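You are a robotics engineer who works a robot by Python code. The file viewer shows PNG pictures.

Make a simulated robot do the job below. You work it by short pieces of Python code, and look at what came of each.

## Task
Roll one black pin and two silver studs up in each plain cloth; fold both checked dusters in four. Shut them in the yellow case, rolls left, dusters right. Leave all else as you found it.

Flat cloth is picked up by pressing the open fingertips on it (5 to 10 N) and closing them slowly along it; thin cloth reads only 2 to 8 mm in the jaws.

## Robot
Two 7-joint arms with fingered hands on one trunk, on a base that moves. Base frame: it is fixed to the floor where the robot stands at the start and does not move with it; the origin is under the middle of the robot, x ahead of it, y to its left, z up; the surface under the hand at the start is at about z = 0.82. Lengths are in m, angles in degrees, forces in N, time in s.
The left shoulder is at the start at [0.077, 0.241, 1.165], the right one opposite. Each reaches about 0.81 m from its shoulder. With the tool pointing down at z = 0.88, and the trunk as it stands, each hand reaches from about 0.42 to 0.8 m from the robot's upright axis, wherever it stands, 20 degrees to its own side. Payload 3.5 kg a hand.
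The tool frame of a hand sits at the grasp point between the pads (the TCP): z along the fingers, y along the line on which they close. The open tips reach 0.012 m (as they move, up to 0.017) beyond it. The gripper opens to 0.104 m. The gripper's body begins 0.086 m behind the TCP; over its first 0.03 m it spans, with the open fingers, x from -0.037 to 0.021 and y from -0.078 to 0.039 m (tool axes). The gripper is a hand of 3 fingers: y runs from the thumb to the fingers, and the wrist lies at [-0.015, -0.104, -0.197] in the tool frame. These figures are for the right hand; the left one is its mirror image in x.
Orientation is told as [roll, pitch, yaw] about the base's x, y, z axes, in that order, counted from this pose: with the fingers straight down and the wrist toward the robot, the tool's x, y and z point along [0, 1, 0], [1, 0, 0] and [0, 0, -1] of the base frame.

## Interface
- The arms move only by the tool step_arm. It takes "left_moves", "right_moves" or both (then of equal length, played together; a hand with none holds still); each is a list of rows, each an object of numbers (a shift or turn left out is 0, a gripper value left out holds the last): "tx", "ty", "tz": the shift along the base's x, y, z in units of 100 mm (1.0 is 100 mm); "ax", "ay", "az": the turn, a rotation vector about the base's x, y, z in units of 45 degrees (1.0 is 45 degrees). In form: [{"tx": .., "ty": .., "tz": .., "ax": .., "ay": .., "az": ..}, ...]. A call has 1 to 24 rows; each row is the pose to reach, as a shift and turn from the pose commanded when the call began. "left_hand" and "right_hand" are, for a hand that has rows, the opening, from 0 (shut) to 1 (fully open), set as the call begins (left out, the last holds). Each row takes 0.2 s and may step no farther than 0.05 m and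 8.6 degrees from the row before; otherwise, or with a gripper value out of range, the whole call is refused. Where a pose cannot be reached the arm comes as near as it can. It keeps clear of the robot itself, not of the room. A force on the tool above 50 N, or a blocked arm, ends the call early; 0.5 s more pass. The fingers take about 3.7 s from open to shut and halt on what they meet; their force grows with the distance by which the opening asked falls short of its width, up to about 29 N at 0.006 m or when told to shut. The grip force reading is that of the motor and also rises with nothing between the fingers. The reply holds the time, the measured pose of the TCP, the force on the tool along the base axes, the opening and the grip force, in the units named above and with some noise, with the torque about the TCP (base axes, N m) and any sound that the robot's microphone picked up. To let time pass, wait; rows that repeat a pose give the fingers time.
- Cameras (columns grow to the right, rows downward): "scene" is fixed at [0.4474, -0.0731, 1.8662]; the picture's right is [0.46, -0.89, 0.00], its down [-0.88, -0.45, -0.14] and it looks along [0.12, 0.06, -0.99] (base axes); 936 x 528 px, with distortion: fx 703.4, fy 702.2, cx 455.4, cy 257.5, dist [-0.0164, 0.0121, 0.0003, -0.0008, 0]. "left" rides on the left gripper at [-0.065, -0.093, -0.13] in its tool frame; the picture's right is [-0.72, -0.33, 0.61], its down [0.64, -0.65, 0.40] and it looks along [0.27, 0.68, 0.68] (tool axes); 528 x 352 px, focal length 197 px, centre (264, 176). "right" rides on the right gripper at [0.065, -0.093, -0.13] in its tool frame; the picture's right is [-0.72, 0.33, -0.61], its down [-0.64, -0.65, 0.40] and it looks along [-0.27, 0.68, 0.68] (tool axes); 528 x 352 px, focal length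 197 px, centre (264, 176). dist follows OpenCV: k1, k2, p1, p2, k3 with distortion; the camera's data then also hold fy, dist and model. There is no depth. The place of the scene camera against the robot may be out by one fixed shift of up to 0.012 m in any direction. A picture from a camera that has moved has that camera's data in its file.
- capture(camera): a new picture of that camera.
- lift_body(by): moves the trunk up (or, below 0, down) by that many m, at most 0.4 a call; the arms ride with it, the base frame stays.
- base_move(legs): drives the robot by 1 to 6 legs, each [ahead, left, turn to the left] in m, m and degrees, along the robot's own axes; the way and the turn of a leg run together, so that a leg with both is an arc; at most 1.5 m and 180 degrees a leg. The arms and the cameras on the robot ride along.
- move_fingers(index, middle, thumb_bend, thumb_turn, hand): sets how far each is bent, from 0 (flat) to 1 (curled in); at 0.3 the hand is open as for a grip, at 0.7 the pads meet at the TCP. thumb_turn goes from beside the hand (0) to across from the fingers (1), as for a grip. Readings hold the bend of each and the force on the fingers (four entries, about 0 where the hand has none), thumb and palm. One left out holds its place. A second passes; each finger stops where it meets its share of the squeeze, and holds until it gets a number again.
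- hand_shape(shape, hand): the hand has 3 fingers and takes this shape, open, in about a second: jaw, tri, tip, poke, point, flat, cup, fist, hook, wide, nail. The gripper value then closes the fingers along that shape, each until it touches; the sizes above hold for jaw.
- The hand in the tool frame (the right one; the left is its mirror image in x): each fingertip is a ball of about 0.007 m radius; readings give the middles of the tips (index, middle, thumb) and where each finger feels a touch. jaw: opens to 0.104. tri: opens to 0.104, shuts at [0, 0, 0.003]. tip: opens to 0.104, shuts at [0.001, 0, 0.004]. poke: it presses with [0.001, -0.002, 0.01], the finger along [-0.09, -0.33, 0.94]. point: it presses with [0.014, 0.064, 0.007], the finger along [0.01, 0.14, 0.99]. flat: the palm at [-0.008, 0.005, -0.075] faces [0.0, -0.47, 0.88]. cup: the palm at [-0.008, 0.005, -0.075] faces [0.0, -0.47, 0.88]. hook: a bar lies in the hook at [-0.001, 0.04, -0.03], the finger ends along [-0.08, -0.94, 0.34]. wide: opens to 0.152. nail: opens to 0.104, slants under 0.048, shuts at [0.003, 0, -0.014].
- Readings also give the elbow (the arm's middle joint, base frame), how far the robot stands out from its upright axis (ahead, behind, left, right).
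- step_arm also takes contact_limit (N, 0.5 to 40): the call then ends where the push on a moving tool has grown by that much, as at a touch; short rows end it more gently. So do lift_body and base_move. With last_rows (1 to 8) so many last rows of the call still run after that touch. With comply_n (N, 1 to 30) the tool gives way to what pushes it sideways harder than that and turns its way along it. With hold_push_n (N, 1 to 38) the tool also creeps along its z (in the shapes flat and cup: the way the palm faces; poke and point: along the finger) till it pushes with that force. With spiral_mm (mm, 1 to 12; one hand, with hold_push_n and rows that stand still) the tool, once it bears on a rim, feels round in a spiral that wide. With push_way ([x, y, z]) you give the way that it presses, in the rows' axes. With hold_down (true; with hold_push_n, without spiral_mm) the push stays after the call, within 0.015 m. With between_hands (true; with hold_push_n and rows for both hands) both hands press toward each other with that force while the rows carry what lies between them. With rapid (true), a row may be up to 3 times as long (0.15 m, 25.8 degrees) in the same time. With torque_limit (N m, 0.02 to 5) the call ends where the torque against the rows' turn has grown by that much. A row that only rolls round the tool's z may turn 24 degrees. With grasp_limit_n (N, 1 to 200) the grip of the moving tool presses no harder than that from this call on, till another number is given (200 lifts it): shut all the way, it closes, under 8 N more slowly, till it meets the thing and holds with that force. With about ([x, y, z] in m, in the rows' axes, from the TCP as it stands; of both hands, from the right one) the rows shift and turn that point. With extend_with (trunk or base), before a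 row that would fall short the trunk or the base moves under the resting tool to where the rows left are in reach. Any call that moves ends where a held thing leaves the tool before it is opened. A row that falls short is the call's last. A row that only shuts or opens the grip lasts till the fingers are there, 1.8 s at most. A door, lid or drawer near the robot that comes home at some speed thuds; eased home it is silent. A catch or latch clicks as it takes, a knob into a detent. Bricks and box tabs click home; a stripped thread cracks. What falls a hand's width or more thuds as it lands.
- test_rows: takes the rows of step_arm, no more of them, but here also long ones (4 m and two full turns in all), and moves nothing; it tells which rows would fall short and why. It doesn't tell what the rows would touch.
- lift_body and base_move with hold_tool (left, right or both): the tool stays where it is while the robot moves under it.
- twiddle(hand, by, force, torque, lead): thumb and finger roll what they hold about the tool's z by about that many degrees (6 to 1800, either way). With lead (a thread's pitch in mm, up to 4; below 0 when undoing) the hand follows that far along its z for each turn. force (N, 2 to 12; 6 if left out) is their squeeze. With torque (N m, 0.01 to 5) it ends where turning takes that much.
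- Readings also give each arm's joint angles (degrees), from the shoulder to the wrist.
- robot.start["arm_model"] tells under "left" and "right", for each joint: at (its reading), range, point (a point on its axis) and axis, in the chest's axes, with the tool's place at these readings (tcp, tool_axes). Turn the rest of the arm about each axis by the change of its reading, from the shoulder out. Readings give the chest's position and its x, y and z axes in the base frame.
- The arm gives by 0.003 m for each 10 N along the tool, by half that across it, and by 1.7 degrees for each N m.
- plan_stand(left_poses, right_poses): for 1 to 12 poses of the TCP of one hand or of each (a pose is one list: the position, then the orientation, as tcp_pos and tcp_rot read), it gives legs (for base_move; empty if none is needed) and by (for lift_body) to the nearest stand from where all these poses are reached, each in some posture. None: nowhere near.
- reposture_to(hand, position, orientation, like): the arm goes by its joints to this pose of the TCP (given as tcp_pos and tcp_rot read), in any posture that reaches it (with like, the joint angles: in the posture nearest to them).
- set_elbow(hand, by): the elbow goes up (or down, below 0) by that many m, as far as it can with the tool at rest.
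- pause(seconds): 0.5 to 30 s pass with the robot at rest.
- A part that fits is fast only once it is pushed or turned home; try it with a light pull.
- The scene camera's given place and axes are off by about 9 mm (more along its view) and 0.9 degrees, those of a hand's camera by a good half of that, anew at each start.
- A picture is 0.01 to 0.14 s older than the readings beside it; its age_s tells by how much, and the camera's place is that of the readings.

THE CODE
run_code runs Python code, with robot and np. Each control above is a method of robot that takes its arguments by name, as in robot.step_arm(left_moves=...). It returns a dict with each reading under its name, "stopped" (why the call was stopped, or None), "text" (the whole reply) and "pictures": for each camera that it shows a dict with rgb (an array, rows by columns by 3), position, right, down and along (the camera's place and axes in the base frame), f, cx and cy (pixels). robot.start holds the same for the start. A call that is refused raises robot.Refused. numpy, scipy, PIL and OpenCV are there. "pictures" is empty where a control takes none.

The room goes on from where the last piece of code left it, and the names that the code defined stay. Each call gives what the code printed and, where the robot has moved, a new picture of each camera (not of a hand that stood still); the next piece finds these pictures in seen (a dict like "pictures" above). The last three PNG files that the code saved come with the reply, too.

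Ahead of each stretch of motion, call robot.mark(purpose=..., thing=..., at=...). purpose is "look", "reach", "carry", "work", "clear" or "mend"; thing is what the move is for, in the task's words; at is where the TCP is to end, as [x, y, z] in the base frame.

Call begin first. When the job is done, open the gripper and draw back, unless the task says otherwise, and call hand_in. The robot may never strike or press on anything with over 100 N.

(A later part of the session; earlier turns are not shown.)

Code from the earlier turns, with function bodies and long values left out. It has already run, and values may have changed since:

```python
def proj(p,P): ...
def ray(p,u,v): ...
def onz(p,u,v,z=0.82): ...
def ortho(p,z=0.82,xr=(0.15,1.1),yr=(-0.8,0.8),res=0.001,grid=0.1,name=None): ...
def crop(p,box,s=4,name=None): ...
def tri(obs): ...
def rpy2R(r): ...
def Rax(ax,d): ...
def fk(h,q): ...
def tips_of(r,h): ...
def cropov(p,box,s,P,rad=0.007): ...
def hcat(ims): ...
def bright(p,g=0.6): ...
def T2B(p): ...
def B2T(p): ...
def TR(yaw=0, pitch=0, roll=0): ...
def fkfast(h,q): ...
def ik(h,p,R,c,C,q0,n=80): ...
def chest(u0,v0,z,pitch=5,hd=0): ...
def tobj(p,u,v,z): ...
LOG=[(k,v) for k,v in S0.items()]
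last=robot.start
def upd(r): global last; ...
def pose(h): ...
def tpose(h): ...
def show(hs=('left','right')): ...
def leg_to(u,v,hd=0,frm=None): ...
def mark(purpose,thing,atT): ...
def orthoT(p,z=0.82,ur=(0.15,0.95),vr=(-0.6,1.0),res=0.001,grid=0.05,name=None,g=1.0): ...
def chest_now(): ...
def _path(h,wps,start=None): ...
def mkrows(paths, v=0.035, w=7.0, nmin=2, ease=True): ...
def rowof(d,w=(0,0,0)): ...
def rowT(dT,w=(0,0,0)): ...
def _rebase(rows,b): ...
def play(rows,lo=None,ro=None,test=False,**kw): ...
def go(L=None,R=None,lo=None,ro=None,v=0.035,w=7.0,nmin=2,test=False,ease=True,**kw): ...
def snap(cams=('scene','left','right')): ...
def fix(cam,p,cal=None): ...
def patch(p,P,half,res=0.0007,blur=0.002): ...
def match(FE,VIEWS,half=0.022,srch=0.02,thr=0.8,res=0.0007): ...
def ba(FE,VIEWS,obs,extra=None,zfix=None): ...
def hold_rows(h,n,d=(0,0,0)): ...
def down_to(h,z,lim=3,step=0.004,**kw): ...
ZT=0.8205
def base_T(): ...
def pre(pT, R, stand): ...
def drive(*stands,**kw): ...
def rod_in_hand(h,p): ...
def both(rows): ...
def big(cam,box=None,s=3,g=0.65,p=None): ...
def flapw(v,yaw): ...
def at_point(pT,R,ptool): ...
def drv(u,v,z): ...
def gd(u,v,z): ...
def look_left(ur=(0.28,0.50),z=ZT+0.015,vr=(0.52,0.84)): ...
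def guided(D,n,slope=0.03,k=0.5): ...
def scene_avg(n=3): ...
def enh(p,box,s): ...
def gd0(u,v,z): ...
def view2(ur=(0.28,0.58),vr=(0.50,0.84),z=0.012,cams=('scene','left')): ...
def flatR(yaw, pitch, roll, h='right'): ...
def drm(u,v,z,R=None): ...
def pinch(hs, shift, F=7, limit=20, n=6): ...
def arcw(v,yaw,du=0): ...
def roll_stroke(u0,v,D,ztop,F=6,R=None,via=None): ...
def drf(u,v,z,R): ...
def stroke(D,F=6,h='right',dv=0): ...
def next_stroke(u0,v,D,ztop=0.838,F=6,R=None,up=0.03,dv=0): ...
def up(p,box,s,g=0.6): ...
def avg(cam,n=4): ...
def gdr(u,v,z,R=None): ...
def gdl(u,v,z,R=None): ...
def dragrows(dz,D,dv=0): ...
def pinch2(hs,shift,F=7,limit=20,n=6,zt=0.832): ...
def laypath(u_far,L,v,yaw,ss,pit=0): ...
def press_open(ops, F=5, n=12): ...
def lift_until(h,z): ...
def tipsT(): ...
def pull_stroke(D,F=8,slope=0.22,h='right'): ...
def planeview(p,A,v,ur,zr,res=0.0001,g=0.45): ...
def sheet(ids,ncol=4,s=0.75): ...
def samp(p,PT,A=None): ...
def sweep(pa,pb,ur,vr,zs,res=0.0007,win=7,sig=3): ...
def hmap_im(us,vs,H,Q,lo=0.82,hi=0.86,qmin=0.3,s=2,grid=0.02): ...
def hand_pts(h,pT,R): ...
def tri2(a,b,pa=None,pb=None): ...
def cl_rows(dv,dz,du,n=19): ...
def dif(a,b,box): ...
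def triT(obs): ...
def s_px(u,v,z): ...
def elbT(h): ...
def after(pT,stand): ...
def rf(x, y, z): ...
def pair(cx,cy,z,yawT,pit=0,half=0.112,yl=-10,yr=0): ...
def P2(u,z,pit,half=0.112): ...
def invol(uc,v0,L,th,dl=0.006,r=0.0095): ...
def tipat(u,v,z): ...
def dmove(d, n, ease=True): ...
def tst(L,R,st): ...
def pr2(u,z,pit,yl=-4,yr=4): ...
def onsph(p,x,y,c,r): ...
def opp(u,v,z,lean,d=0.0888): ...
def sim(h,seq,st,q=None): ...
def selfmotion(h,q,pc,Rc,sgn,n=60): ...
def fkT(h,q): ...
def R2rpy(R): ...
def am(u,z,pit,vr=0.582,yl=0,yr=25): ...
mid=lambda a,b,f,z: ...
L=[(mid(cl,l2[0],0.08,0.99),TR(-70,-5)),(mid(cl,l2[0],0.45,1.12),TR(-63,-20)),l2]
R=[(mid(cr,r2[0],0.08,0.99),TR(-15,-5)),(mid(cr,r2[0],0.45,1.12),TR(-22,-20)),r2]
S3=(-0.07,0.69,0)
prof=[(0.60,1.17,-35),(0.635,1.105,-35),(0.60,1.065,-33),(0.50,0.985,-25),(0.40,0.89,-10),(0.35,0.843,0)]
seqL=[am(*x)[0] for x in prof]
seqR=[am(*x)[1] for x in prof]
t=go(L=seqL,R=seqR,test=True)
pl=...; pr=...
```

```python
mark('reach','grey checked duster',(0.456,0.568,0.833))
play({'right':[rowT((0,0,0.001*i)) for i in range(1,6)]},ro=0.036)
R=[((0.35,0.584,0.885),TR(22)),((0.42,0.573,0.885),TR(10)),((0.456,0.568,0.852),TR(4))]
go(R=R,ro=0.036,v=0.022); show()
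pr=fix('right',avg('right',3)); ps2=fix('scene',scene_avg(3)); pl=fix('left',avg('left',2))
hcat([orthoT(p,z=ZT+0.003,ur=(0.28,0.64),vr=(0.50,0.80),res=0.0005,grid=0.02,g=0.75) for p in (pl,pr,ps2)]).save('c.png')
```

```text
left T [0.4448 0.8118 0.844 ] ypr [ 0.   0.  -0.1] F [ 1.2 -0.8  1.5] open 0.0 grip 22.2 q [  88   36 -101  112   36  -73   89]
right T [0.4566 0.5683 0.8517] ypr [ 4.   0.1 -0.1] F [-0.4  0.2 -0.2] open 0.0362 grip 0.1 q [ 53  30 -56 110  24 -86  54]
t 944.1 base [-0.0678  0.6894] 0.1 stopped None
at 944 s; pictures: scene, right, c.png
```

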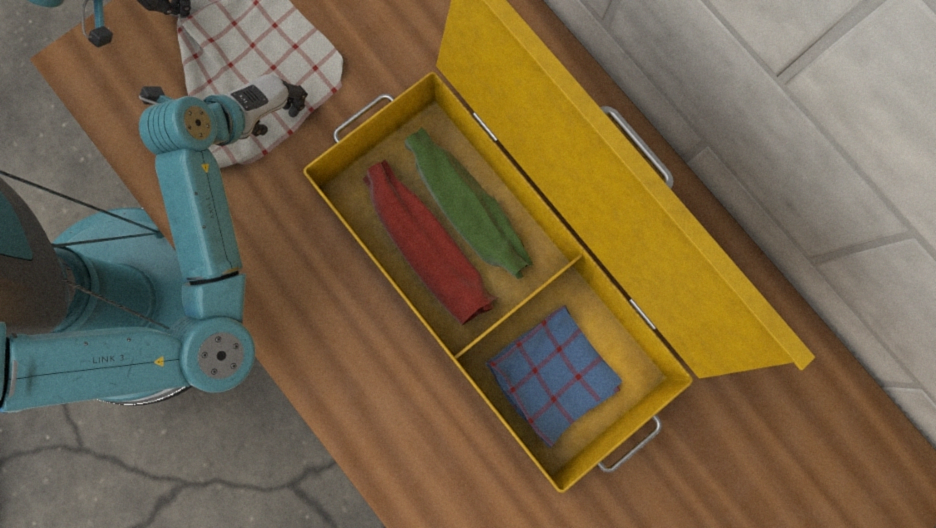

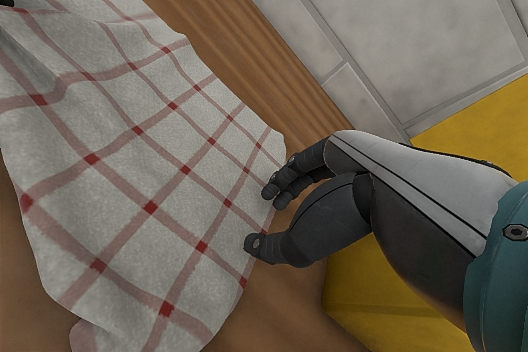

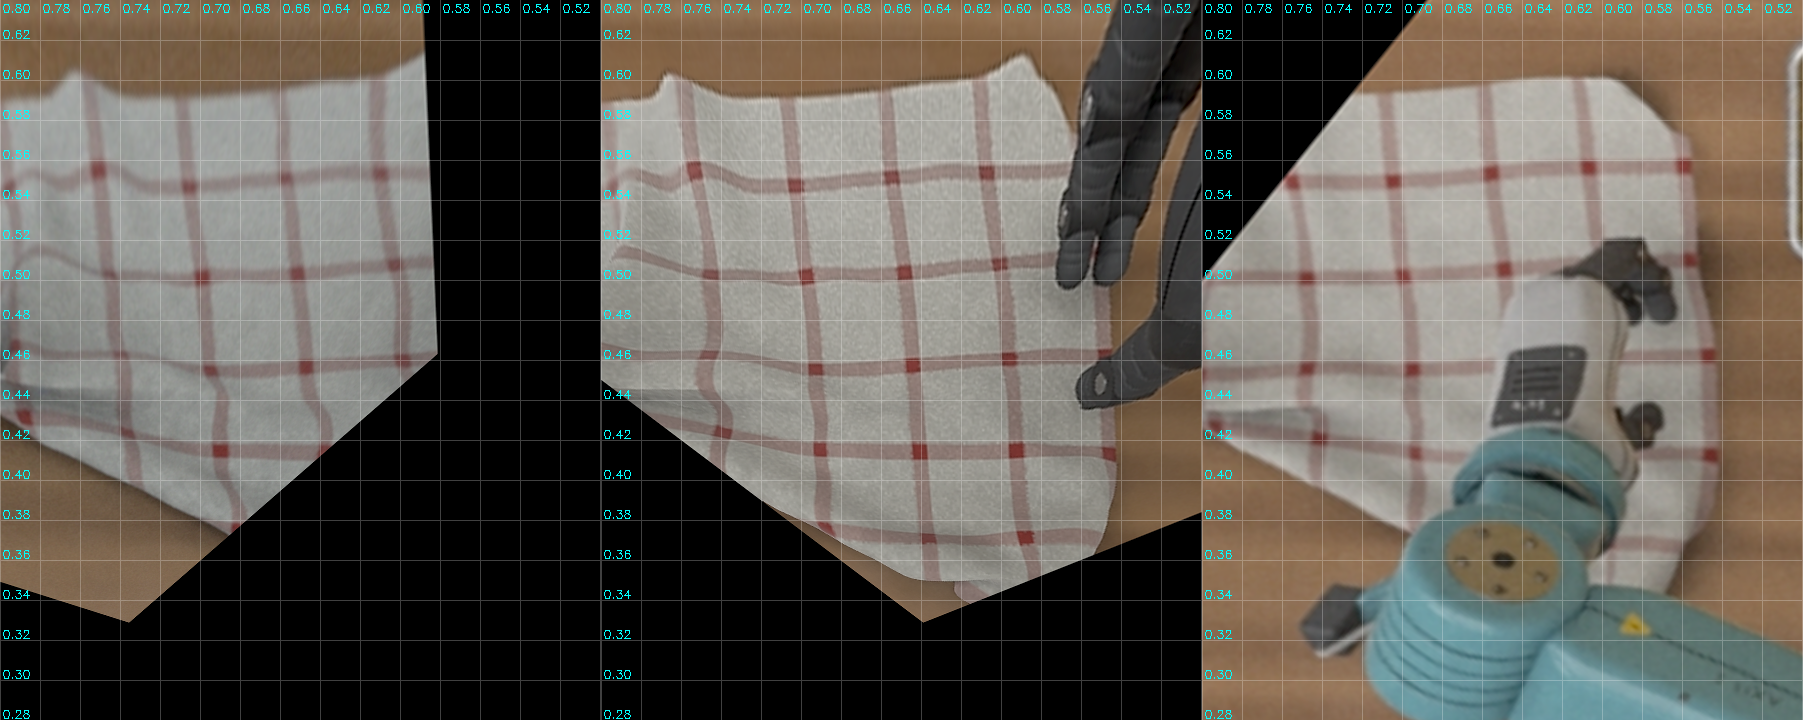

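```python
cr=tpose('right')[0]
play(dmove({'right':np.array([0.458,0.567,0.840])-cr},2))
pinch2(['right'],{'right':(0,0,0)},F=7.5,limit=22)
mark('work','grey checked duster',(0.40,0.565,0.84))
play({'right':[rowT((0,0,0.008*i)) for i in range(1,6)],'left':[rowT((0.002*i,0,0.0055*i)) for i in range(1,6)]}); show()
if last['right_grip_force']>18:
    cl,cr=tpose('left')[0],tpose('right')[0]
    go(L=[((0.48,cl[1],0.96),TR(-2,-3)),((0.56,cl[1]+0.001,1.03),TR(-4,-10))],R=[((0.48,cr[1],0.96),TR(4,-3)),((0.56,cr[1]-0.001,1.03),TR(4,-10))],v=0.02); show()
    pl=fix('left',avg('left',3)); pr=fix('right',avg('right',3)); ps2=fix('scene',scene_avg(2))
    hcat([up(pl,(200,0,528,352),2.8,0.75),up(pr,(0,0,328,352),2.8,0.75)]).save('b.png')
```

```text
right T [0.4586 0.5669 0.8323] ypr [ 4.1 -0.2 -0.1] F [-1.7 -0.3  7.2] open 0.0367 grip 0.1 q [ 51  30 -56 108  22 -83  54]
t 946.6 base [-0.0678  0.6894] 0.1 stopped None
right T [0.4589 0.5674 0.8324] ypr [ 4.  -0.3  0. ] F [-0.5  0.8  6.2] open 0.0 grip 22.2 q [ 51  30 -56 108  22 -83  54]
t 950.4 base [-0.0678  0.6894] 0.1 stopped None
left T [0.4545 0.8116 0.8712] ypr [ 0.   0.  -0.1] F [0.7 0.3 0.9] open 0.0 grip 22.1 q [  91   36 -100  112   41  -73   87]
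right T [0.4578 0.5666 0.8686] ypr [ 4.  -0.1 -0.1] F [-0.6  0.5 -0.8] open 0.0 grip 22.3 q [ 54  30 -54 111  25 -88  53]
t 951.9 base [-0.0678  0.6894] 0.1 stopped None
left T [0.5607 0.8124 1.0298] ypr [ -4.  -10.2   0.1] F [-0.2 -0.8  0.6] open 0.0 grip 22.0 q [105  33 -92  96  53 -69  67]
right T [0.5601 0.5655 1.0298] ypr [  4.1 -10.    0.1] F [-0.4  0.2 -0.9] open 0.0 grip 22.0 q [ 74  23 -47  96  31 -90  43]
t 955.1 base [-0.0678  0.6894] 0.1 stopped None
at 956 s; pictures: scene, right, left, b.png
```

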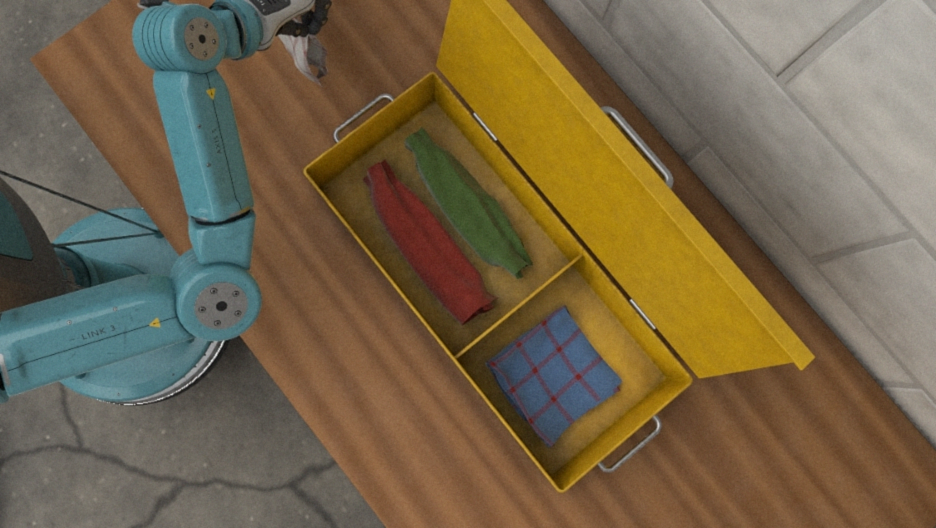

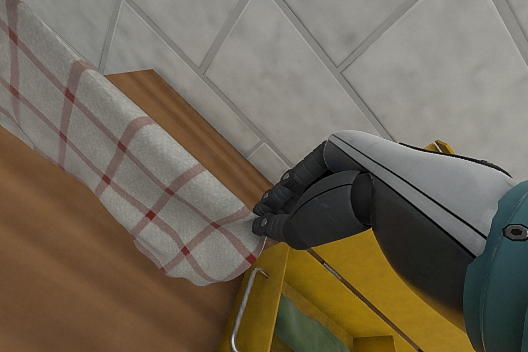

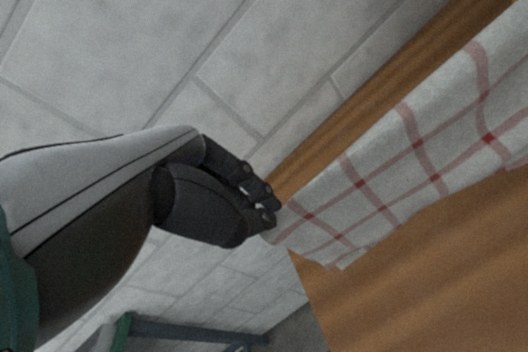

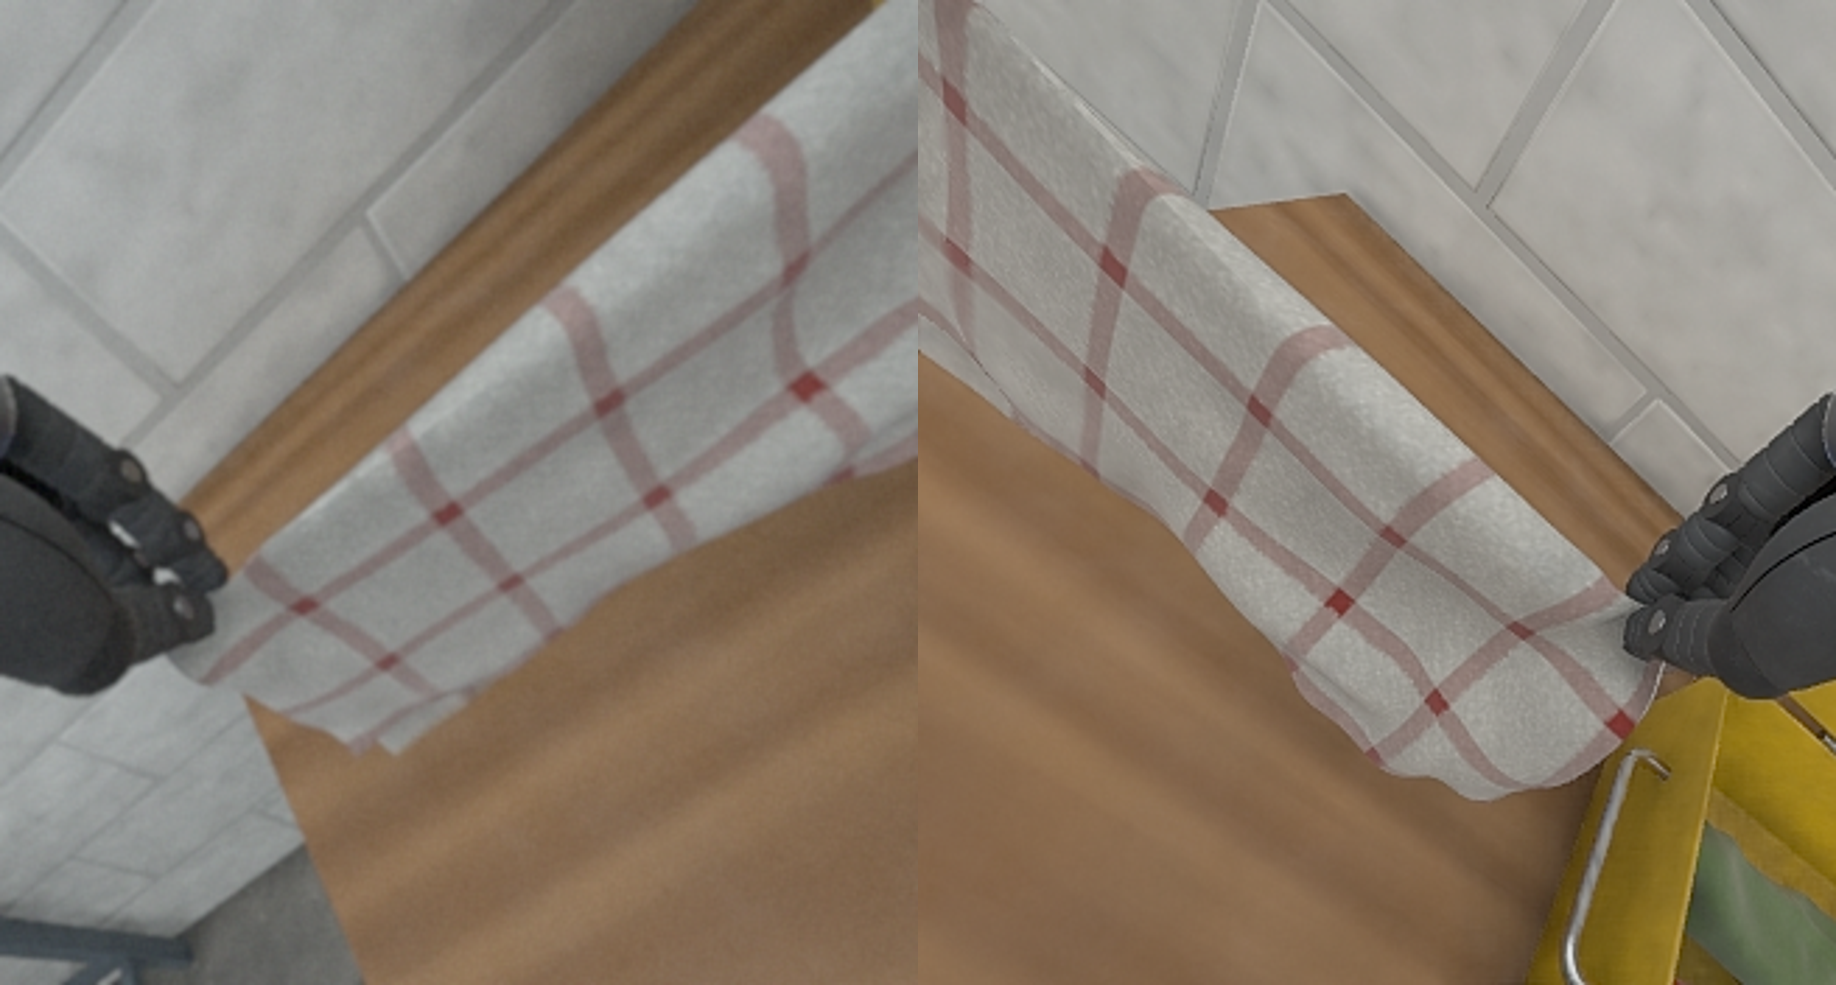

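```python
ps2=fix('scene',scene_avg(8)); pr=fix('right',avg('right',6))
hcat([up(ps2,(255,0,355,100),9,0.8),up(pr,(120,190,290,310),6,0.8)]).save('b.png')
```

```text
at 956 s; pictures: b.png
```

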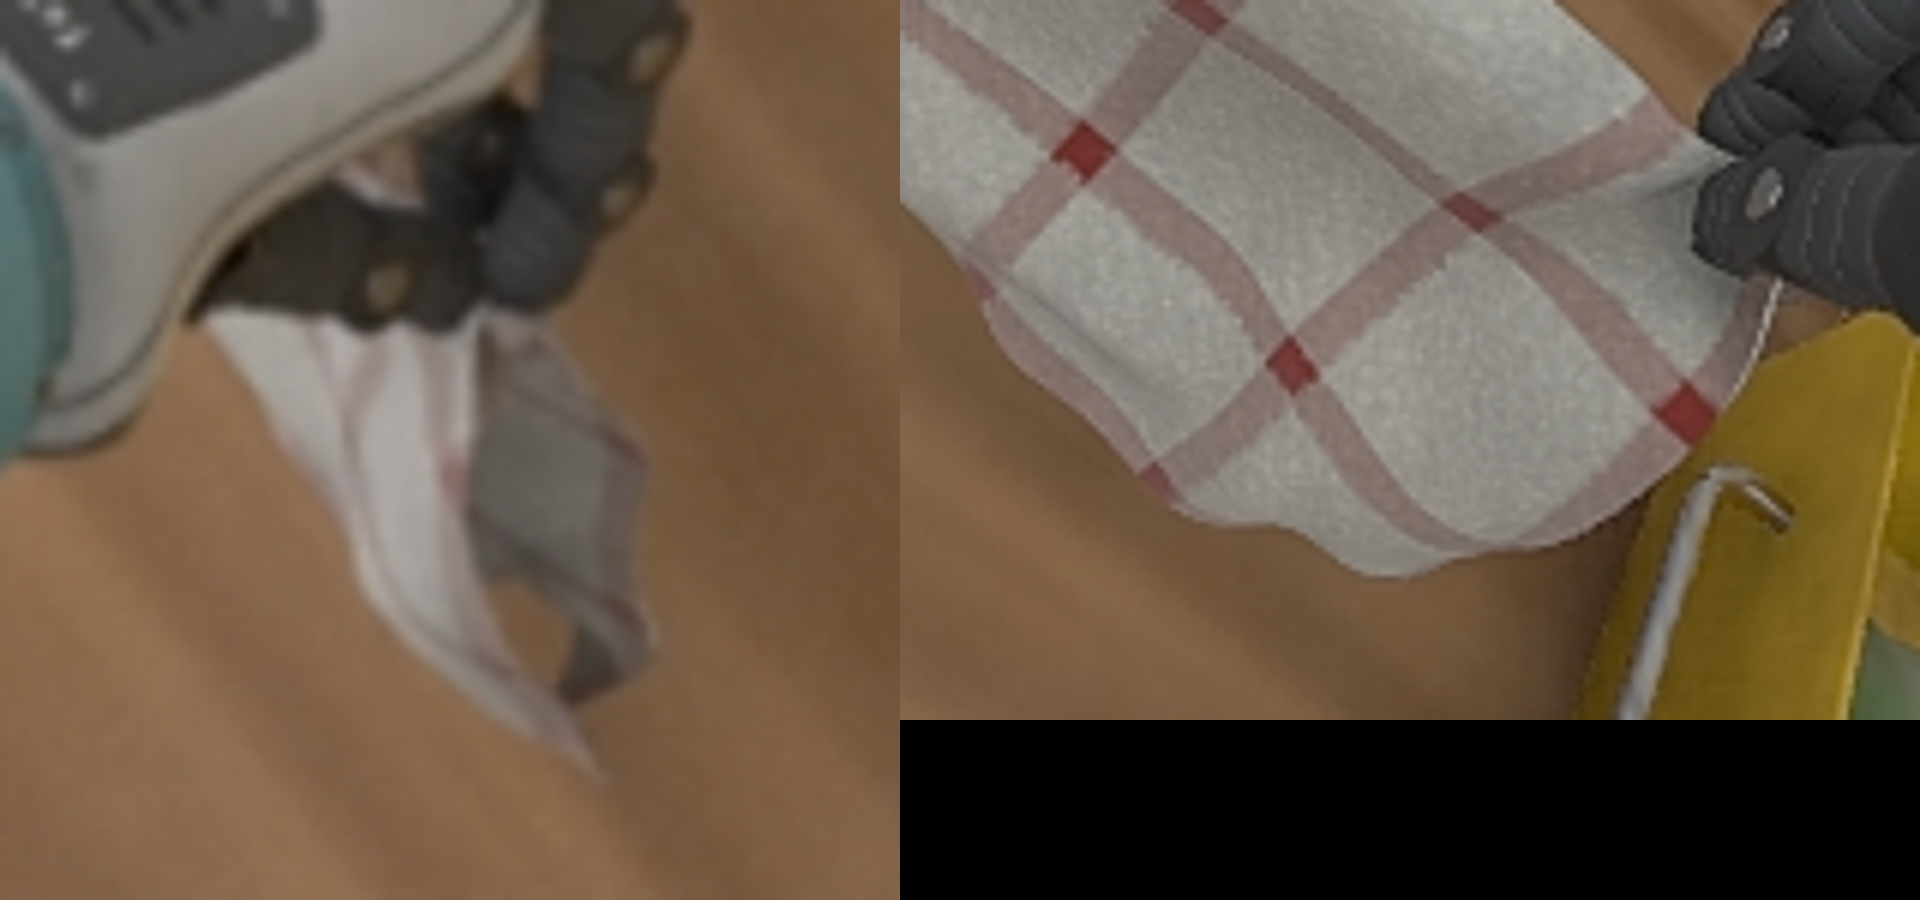

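```python
vl,vr=tpose('left')[0][1]+0.001,tpose('right')[0][1]-0.001
prof=[(0.45,1.02,-6),(0.375,1.0,-2),(0.385,0.970,0),(0.44,0.953,3),(0.51,0.90,8),(0.568,0.854,10),(0.592,0.841,10)]
L=[((u,vl,z),TR(-4,p)) for u,z,p in prof]; R=[((u,vr,z),TR(4,p)) for u,z,p in prof]
t=go(L=L,R=R,test=True)
if 'every row' in t:
    go(L=L[:2],R=R[:2],v=0.022)
    go(L=L[2:],R=R[2:],v=0.015); show()
    pl=fix('left',avg('left',2)); pr=fix('right',avg('right',2)); ps2=fix('scene',scene_avg(3))
    hcat([orthoT(p,z=ZT+0.005,ur=(0.38,0.66),vr=(0.50,0.90),res=0.00063,grid=0.02,g=0.75) for p in (pl,pr,ps2)]).save('c.png')
```

```text
15 rows: every row is in reach
left fingertips at the last pose, as now bent (base frame): [[0.867, 0.497, 0.836], [0.876, 0.516, 0.837], [0.865, 0.508, 0.84]]
right fingertips at the last pose, as now bent (base frame): [[0.773, 0.284, 0.836], [0.767, 0.269, 0.837], [0.76, 0.282, 0.839]]
left T [0.5913 0.8134 0.8412] ypr [-4.   9.9 -0.1] F [ 0.4 -1.1  1.3] open 0.0 grip 21.8 q [ 88  16 -94  56  67 -57  44]
right T [0.5915 0.5649 0.8412] ypr [ 4.2 10.   0.2] F [-0.6  0.8 -0.8] open 0.0 grip 22.1 q [ 76  15 -68  56  48 -68  35]
t 964.0 base [-0.0678  0.6894] 0.1 stopped None
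at 964 s; pictures: scene, right, left, c.png
```

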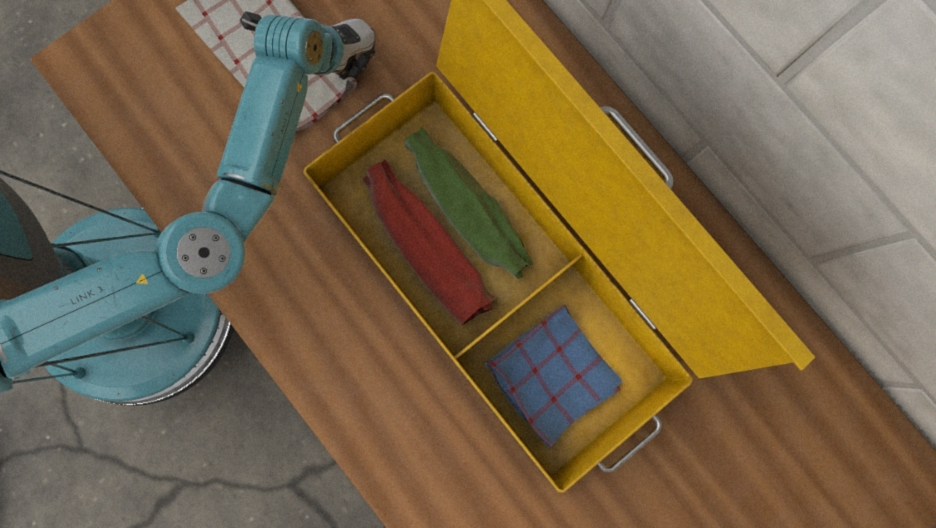

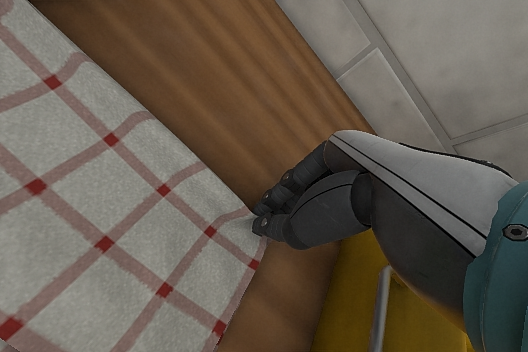

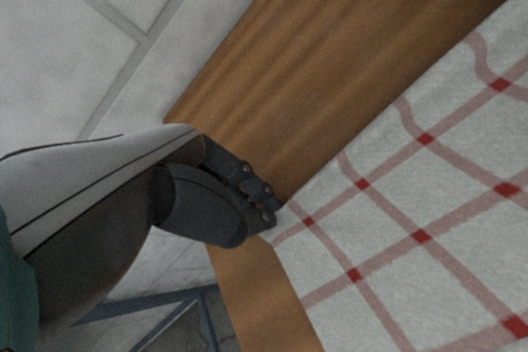

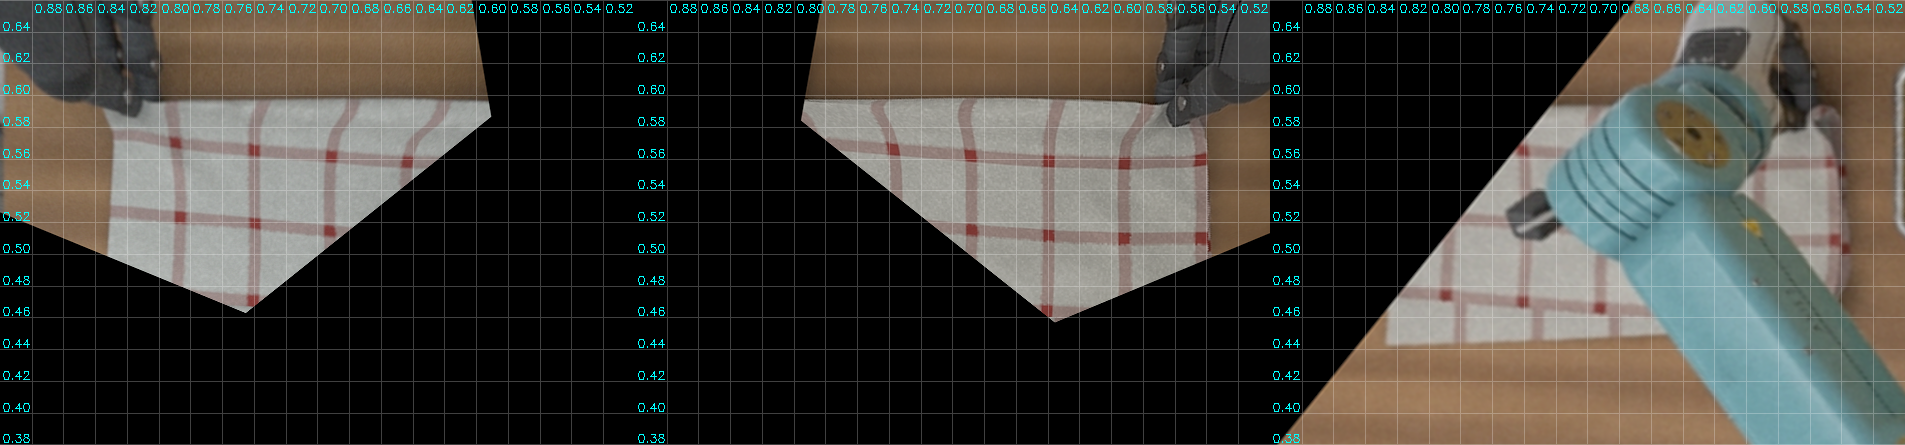

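```python
mark('clear','grey checked duster',(0.52,0.80,0.91))
play({'left':[rowT((0.002*i,0,0.001*i)) for i in range(1,6)]},lo=0.04)
L=[((0.60,0.813,0.885),TR(-8,6)),((0.55,0.81,0.91),TR(-40)),((0.51,0.79,0.91),TR(-65))]
t=go(L=L,test=True)
if 'every row' in t:
    go(L=L,lo=0.046,v=0.03); show()
    pl=fix('left',avg('left',5)); pr=fix('right',avg('right',3)); ps2=fix('scene',scene_avg(3))
    hcat([orthoT(p,z=ZT+0.004,ur=(0.38,0.66),vr=(0.50,0.90),res=0.00063,grid=0.02,g=0.75) for p in (pl,pr,ps2)]).save('c.png')
    up(pl,(180,60,420,300),4.5,0.75).save('b.png')
```

```text
11 rows: every row is in reach
left fingertips at the last pose, as now bent (base frame): [[0.779, 0.49, 0.906], [0.796, 0.492, 0.906], [0.784, 0.546, 0.907]]
left T [0.5094 0.7903 0.9091] ypr [-64.9   0.    0. ] F [ 0.9 -1.   1.2] open 0.0448 grip 0.1 q [ 89  34 -86  81  96 -52 -23]
right T [0.5915 0.5649 0.8408] ypr [ 4.2 10.   0.2] F [-0.8  0.3 -1.2] open 0.0 grip 22.2 q [ 76  15 -68  56  48 -68  36]
t 969.3 base [-0.0678  0.6894] 0.1 stopped None
at 969 s; pictures: scene, left, c.png, b.png
```

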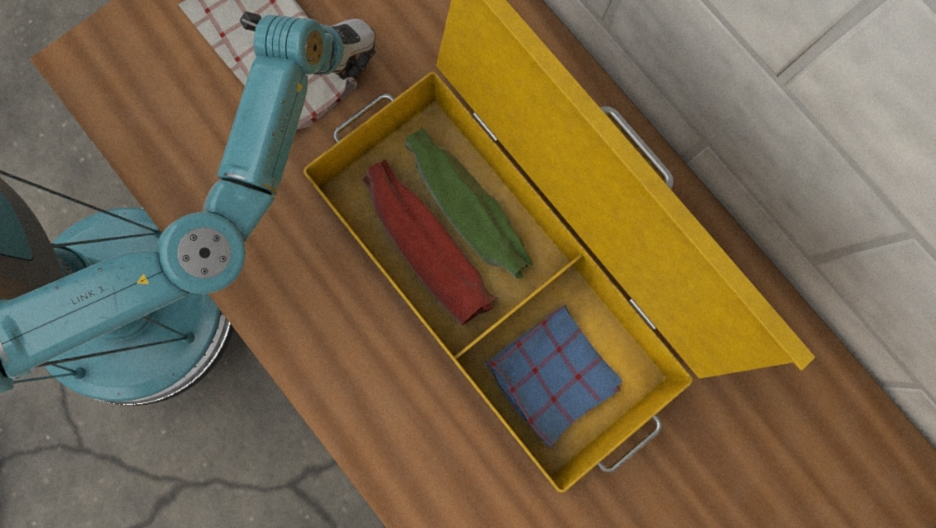

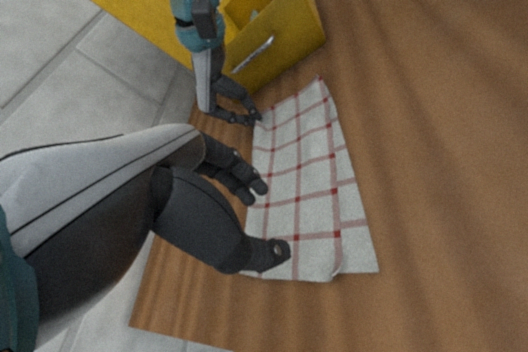

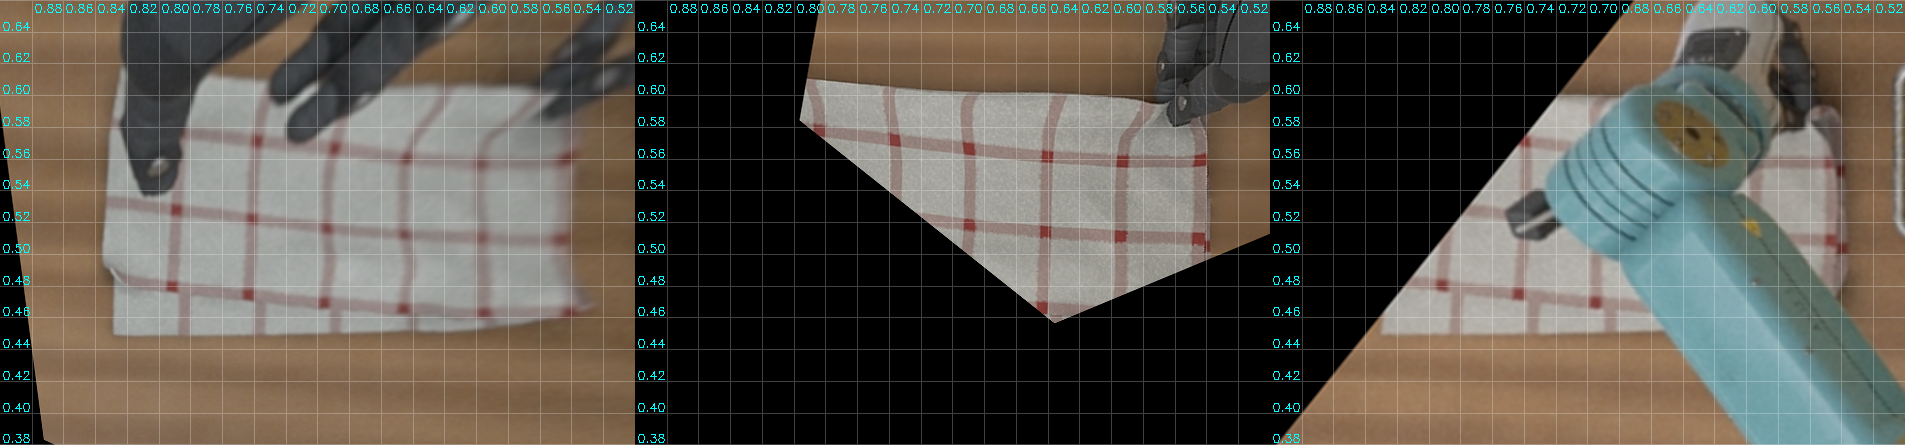

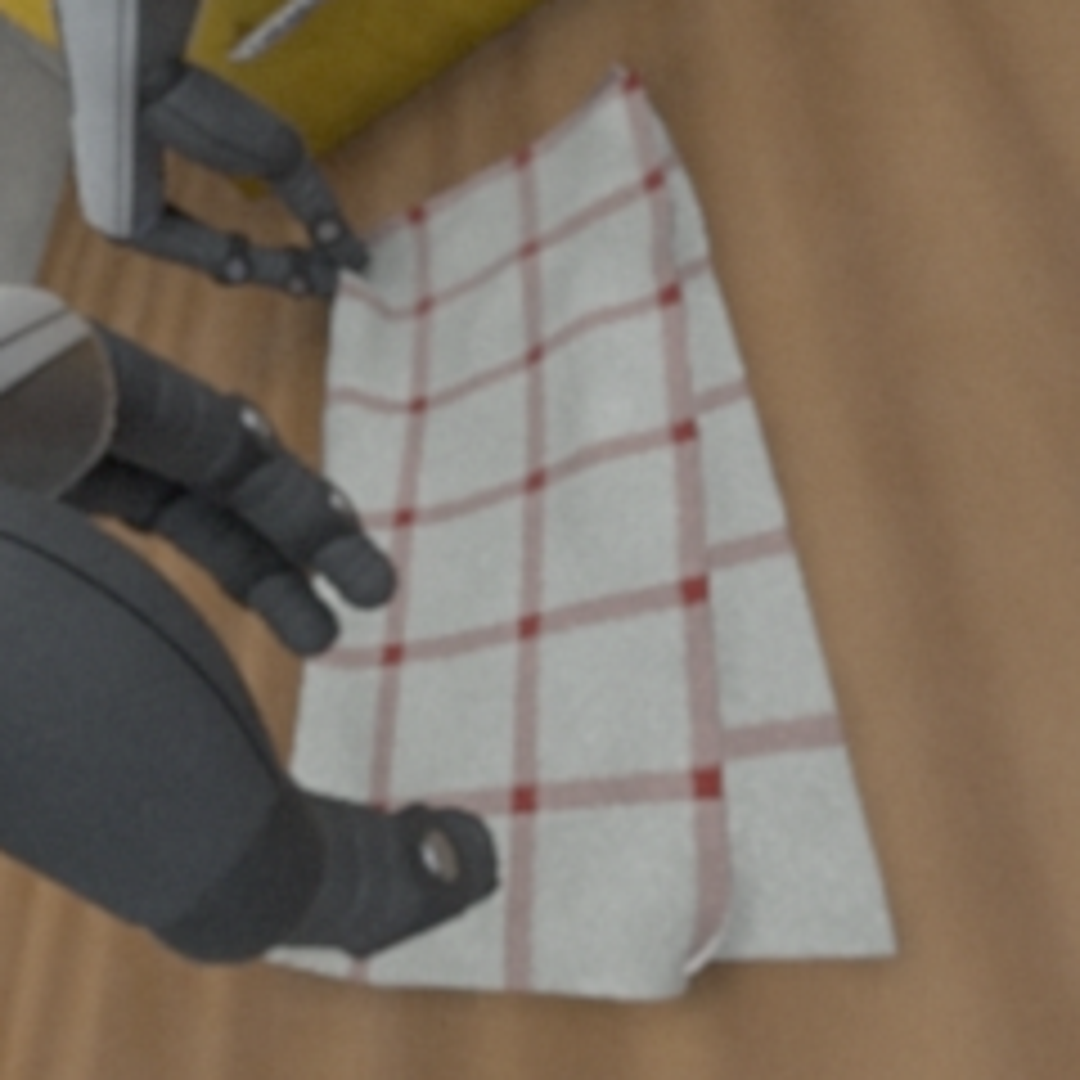

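```python
pl=fix('left',avg('left',14)); ps2=fix('scene',scene_avg(12))
hcat([up(pl,(285,60,355,140),12,0.8),up(ps2,(280,75,365,145),12,0.8)]).save('b.png')
up(pl,(300,215,395,300),11,0.9).save('c.png')
print(B2T(pl['position']))
```

```text
[0.412  0.8451 1.0345]
at 969 s; pictures: b.png, c.png
```

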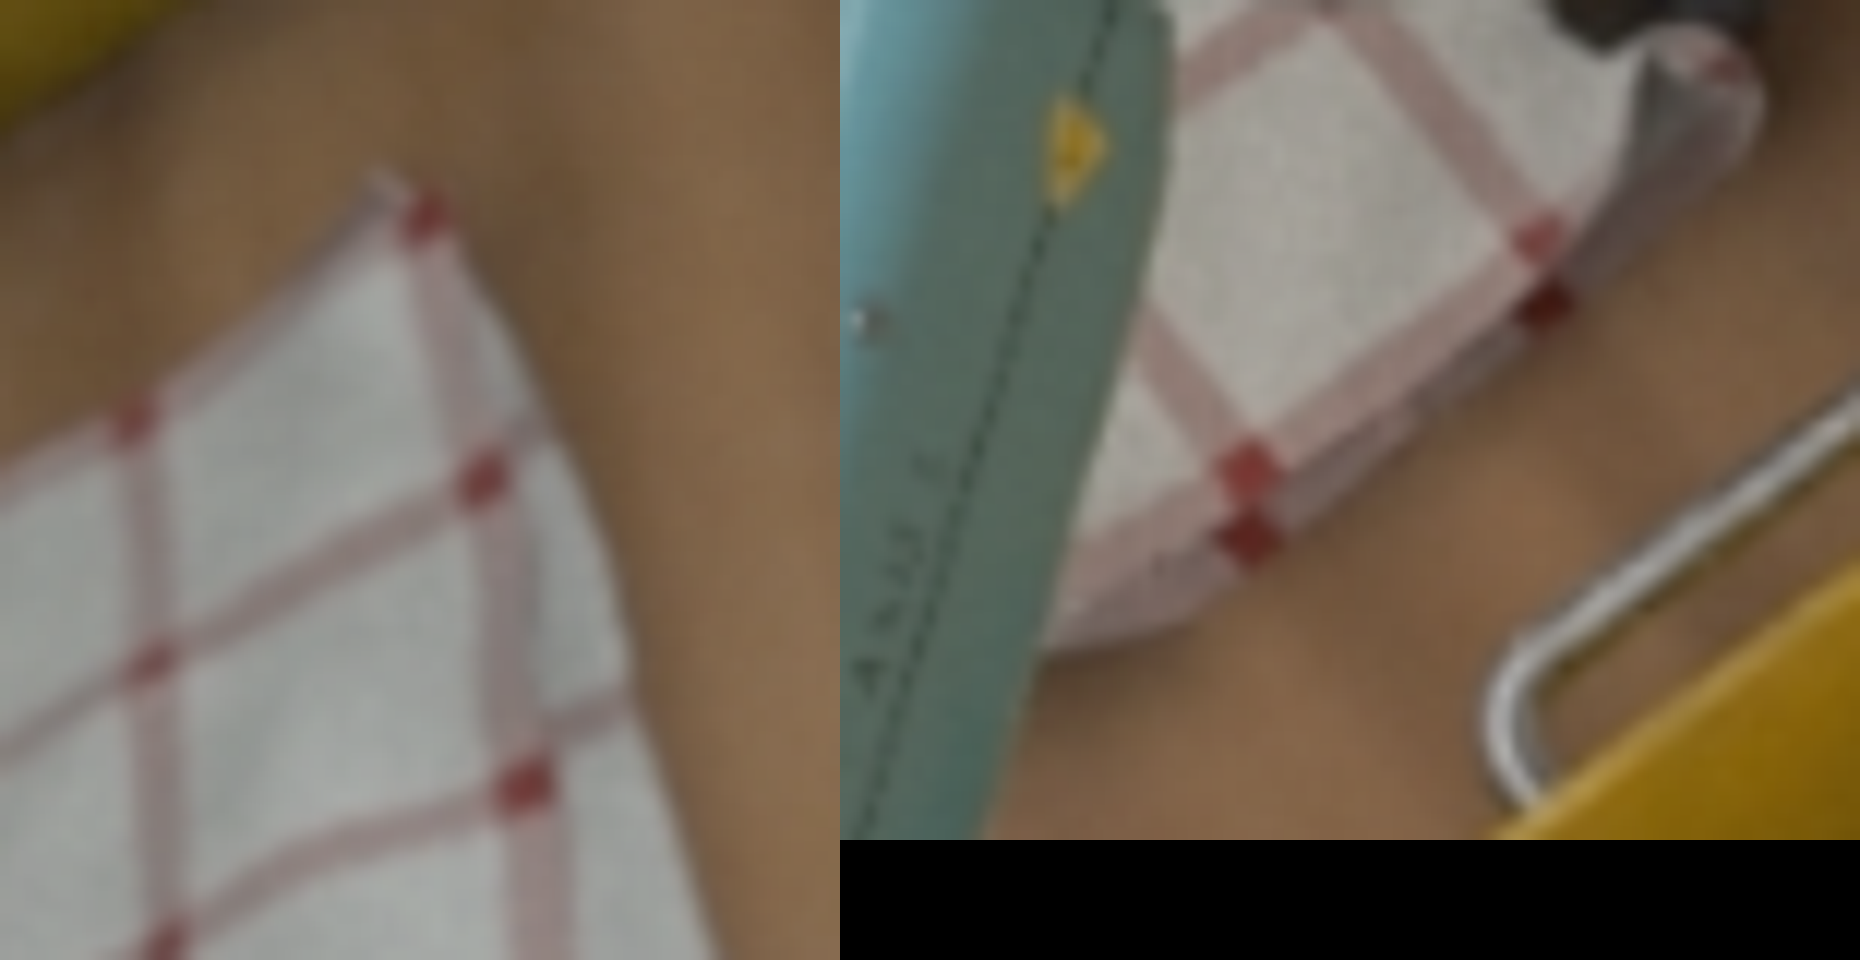

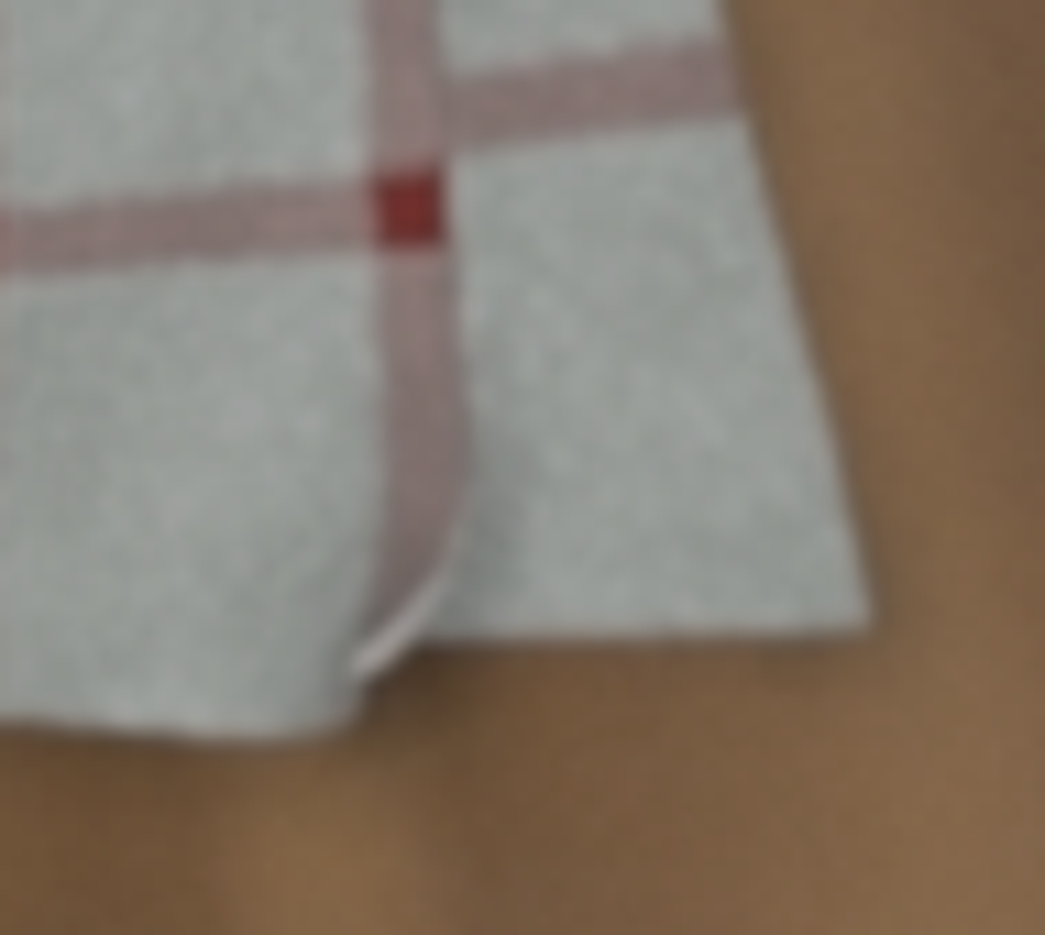

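```python
def zp(x,y): return 300+x/11-0.5,215+y/11-0.5
for nm,(x,y) in {'tip':(358,672),'edge a':(455,550),'edge b':(475,450),'dot':(408,210),'C':(875,628),'left edge1':(300,742),'left edge2':(20,722),'strip/left':(430,642)}.items():
    print(nm,[B2T(onz(pl,*zp(x,y),z=z)).round(4).tolist() for z in (0.824,0.832,0.84,0.848)])
print(B2T(onz(pl,295,281,z=0.824)))
# earlier view from the left camera on the way here? and the scene
ids=[i for i in range(len(LOG)-60,len(LOG)) if LOG[i][0]=='left']; print([(i,B2T(LOG[i][1]['position']).round(2).tolist()) for i in ids][::3])
```

```text
tip [[0.4914, 0.8306, 0.824], [0.4884, 0.8312, 0.832], [0.4854, 0.8317, 0.84], [0.4823, 0.8323, 0.848]]
edge a [[0.481, 0.8213, 0.824], [0.4784, 0.8222, 0.832], [0.4758, 0.8231, 0.84], [0.4732, 0.824, 0.848]]
edge b [[0.4778, 0.8133, 0.824], [0.4753, 0.8145, 0.832], [0.4728, 0.8157, 0.84], [0.4703, 0.8169, 0.848]]
dot [[0.48, 0.7917, 0.824], [0.4775, 0.7938, 0.832], [0.4749, 0.7958, 0.84], [0.4723, 0.7978, 0.848]]
C [[0.4493, 0.8287, 0.824], [0.4479, 0.8294, 0.832], [0.4465, 0.83, 0.84], [0.4451, 0.8306, 0.848]]
left edge1 [[0.4976, 0.836, 0.824], [0.4943, 0.8364, 0.832], [0.4911, 0.8367, 0.84], [0.4878, 0.837, 0.848]]
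left edge2 [[0.5253, 0.8339, 0.824], [0.521, 0.8344, 0.832], [0.5167, 0.8348, 0.84], [0.5124, 0.8352, 0.848]]
strip/left [[0.4846, 0.8285, 0.824], [0.4818, 0.8291, 0.832], [0.4791, 0.8297, 0.84], [0.4763, 0.8304, 0.848]]
[0.533  0.8346 0.824 ]
[(1093, [0.29, -0.2, 1.27]), (1096, [0.29, -0.2, 1.27]), (1105, [0.35, 0.75, 0.97]), (1113, [0.35, 0.75, 0.97]), (1116, [0.44, 0.76, 1.14]), (1130, [0.41, 0.85, 1.04]), (1133, [0.41, 0.85, 1.04]), (1139, [0.41, 0.85, 1.04]), (1142, [0.41, 0.85, 1.04]), (1145, [0.41, 0.85, 1.04]), (1148, [0.41, 0.85, 1.04]), (1151, [0.41, 0.85, 1.04])]
at 969 s; pictures: none, as the robot has not moved
```

```python
plA=pl
mark('mend','corner of the grey checked duster',(0.487,0.829,0.8355))
L=[((0.492,0.82,0.885),TR(-54)),((0.487,0.829,0.858),TR(-50))]
go(L=L,lo=0.03,v=0.02); show(['left'])
pl=fix('left',avg('left',8))
up(pl,(220,160,380,320),6.5,0.9).save('b.png')
print(proj(pl,T2B([[0.4854,0.8317,0.84],[0.4884,0.8312,0.832],[0.4823,0.8323,0.848]])))
```

```text
left T [0.487  0.829  0.8584] ypr [-50.2  -0.1   0.2] F [ 0.  -0.8  0.9] open 0.0286 grip 0.1 q [ 86  43 -92  93  78 -42   2]
t 971.0 base [-0.0678  0.6894] 0.1 stopped None
[[277.9787 224.9235]
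 [280.3795 226.1743]
 [275.4335 223.6875]]
at 971 s; pictures: scene, left, b.png
```

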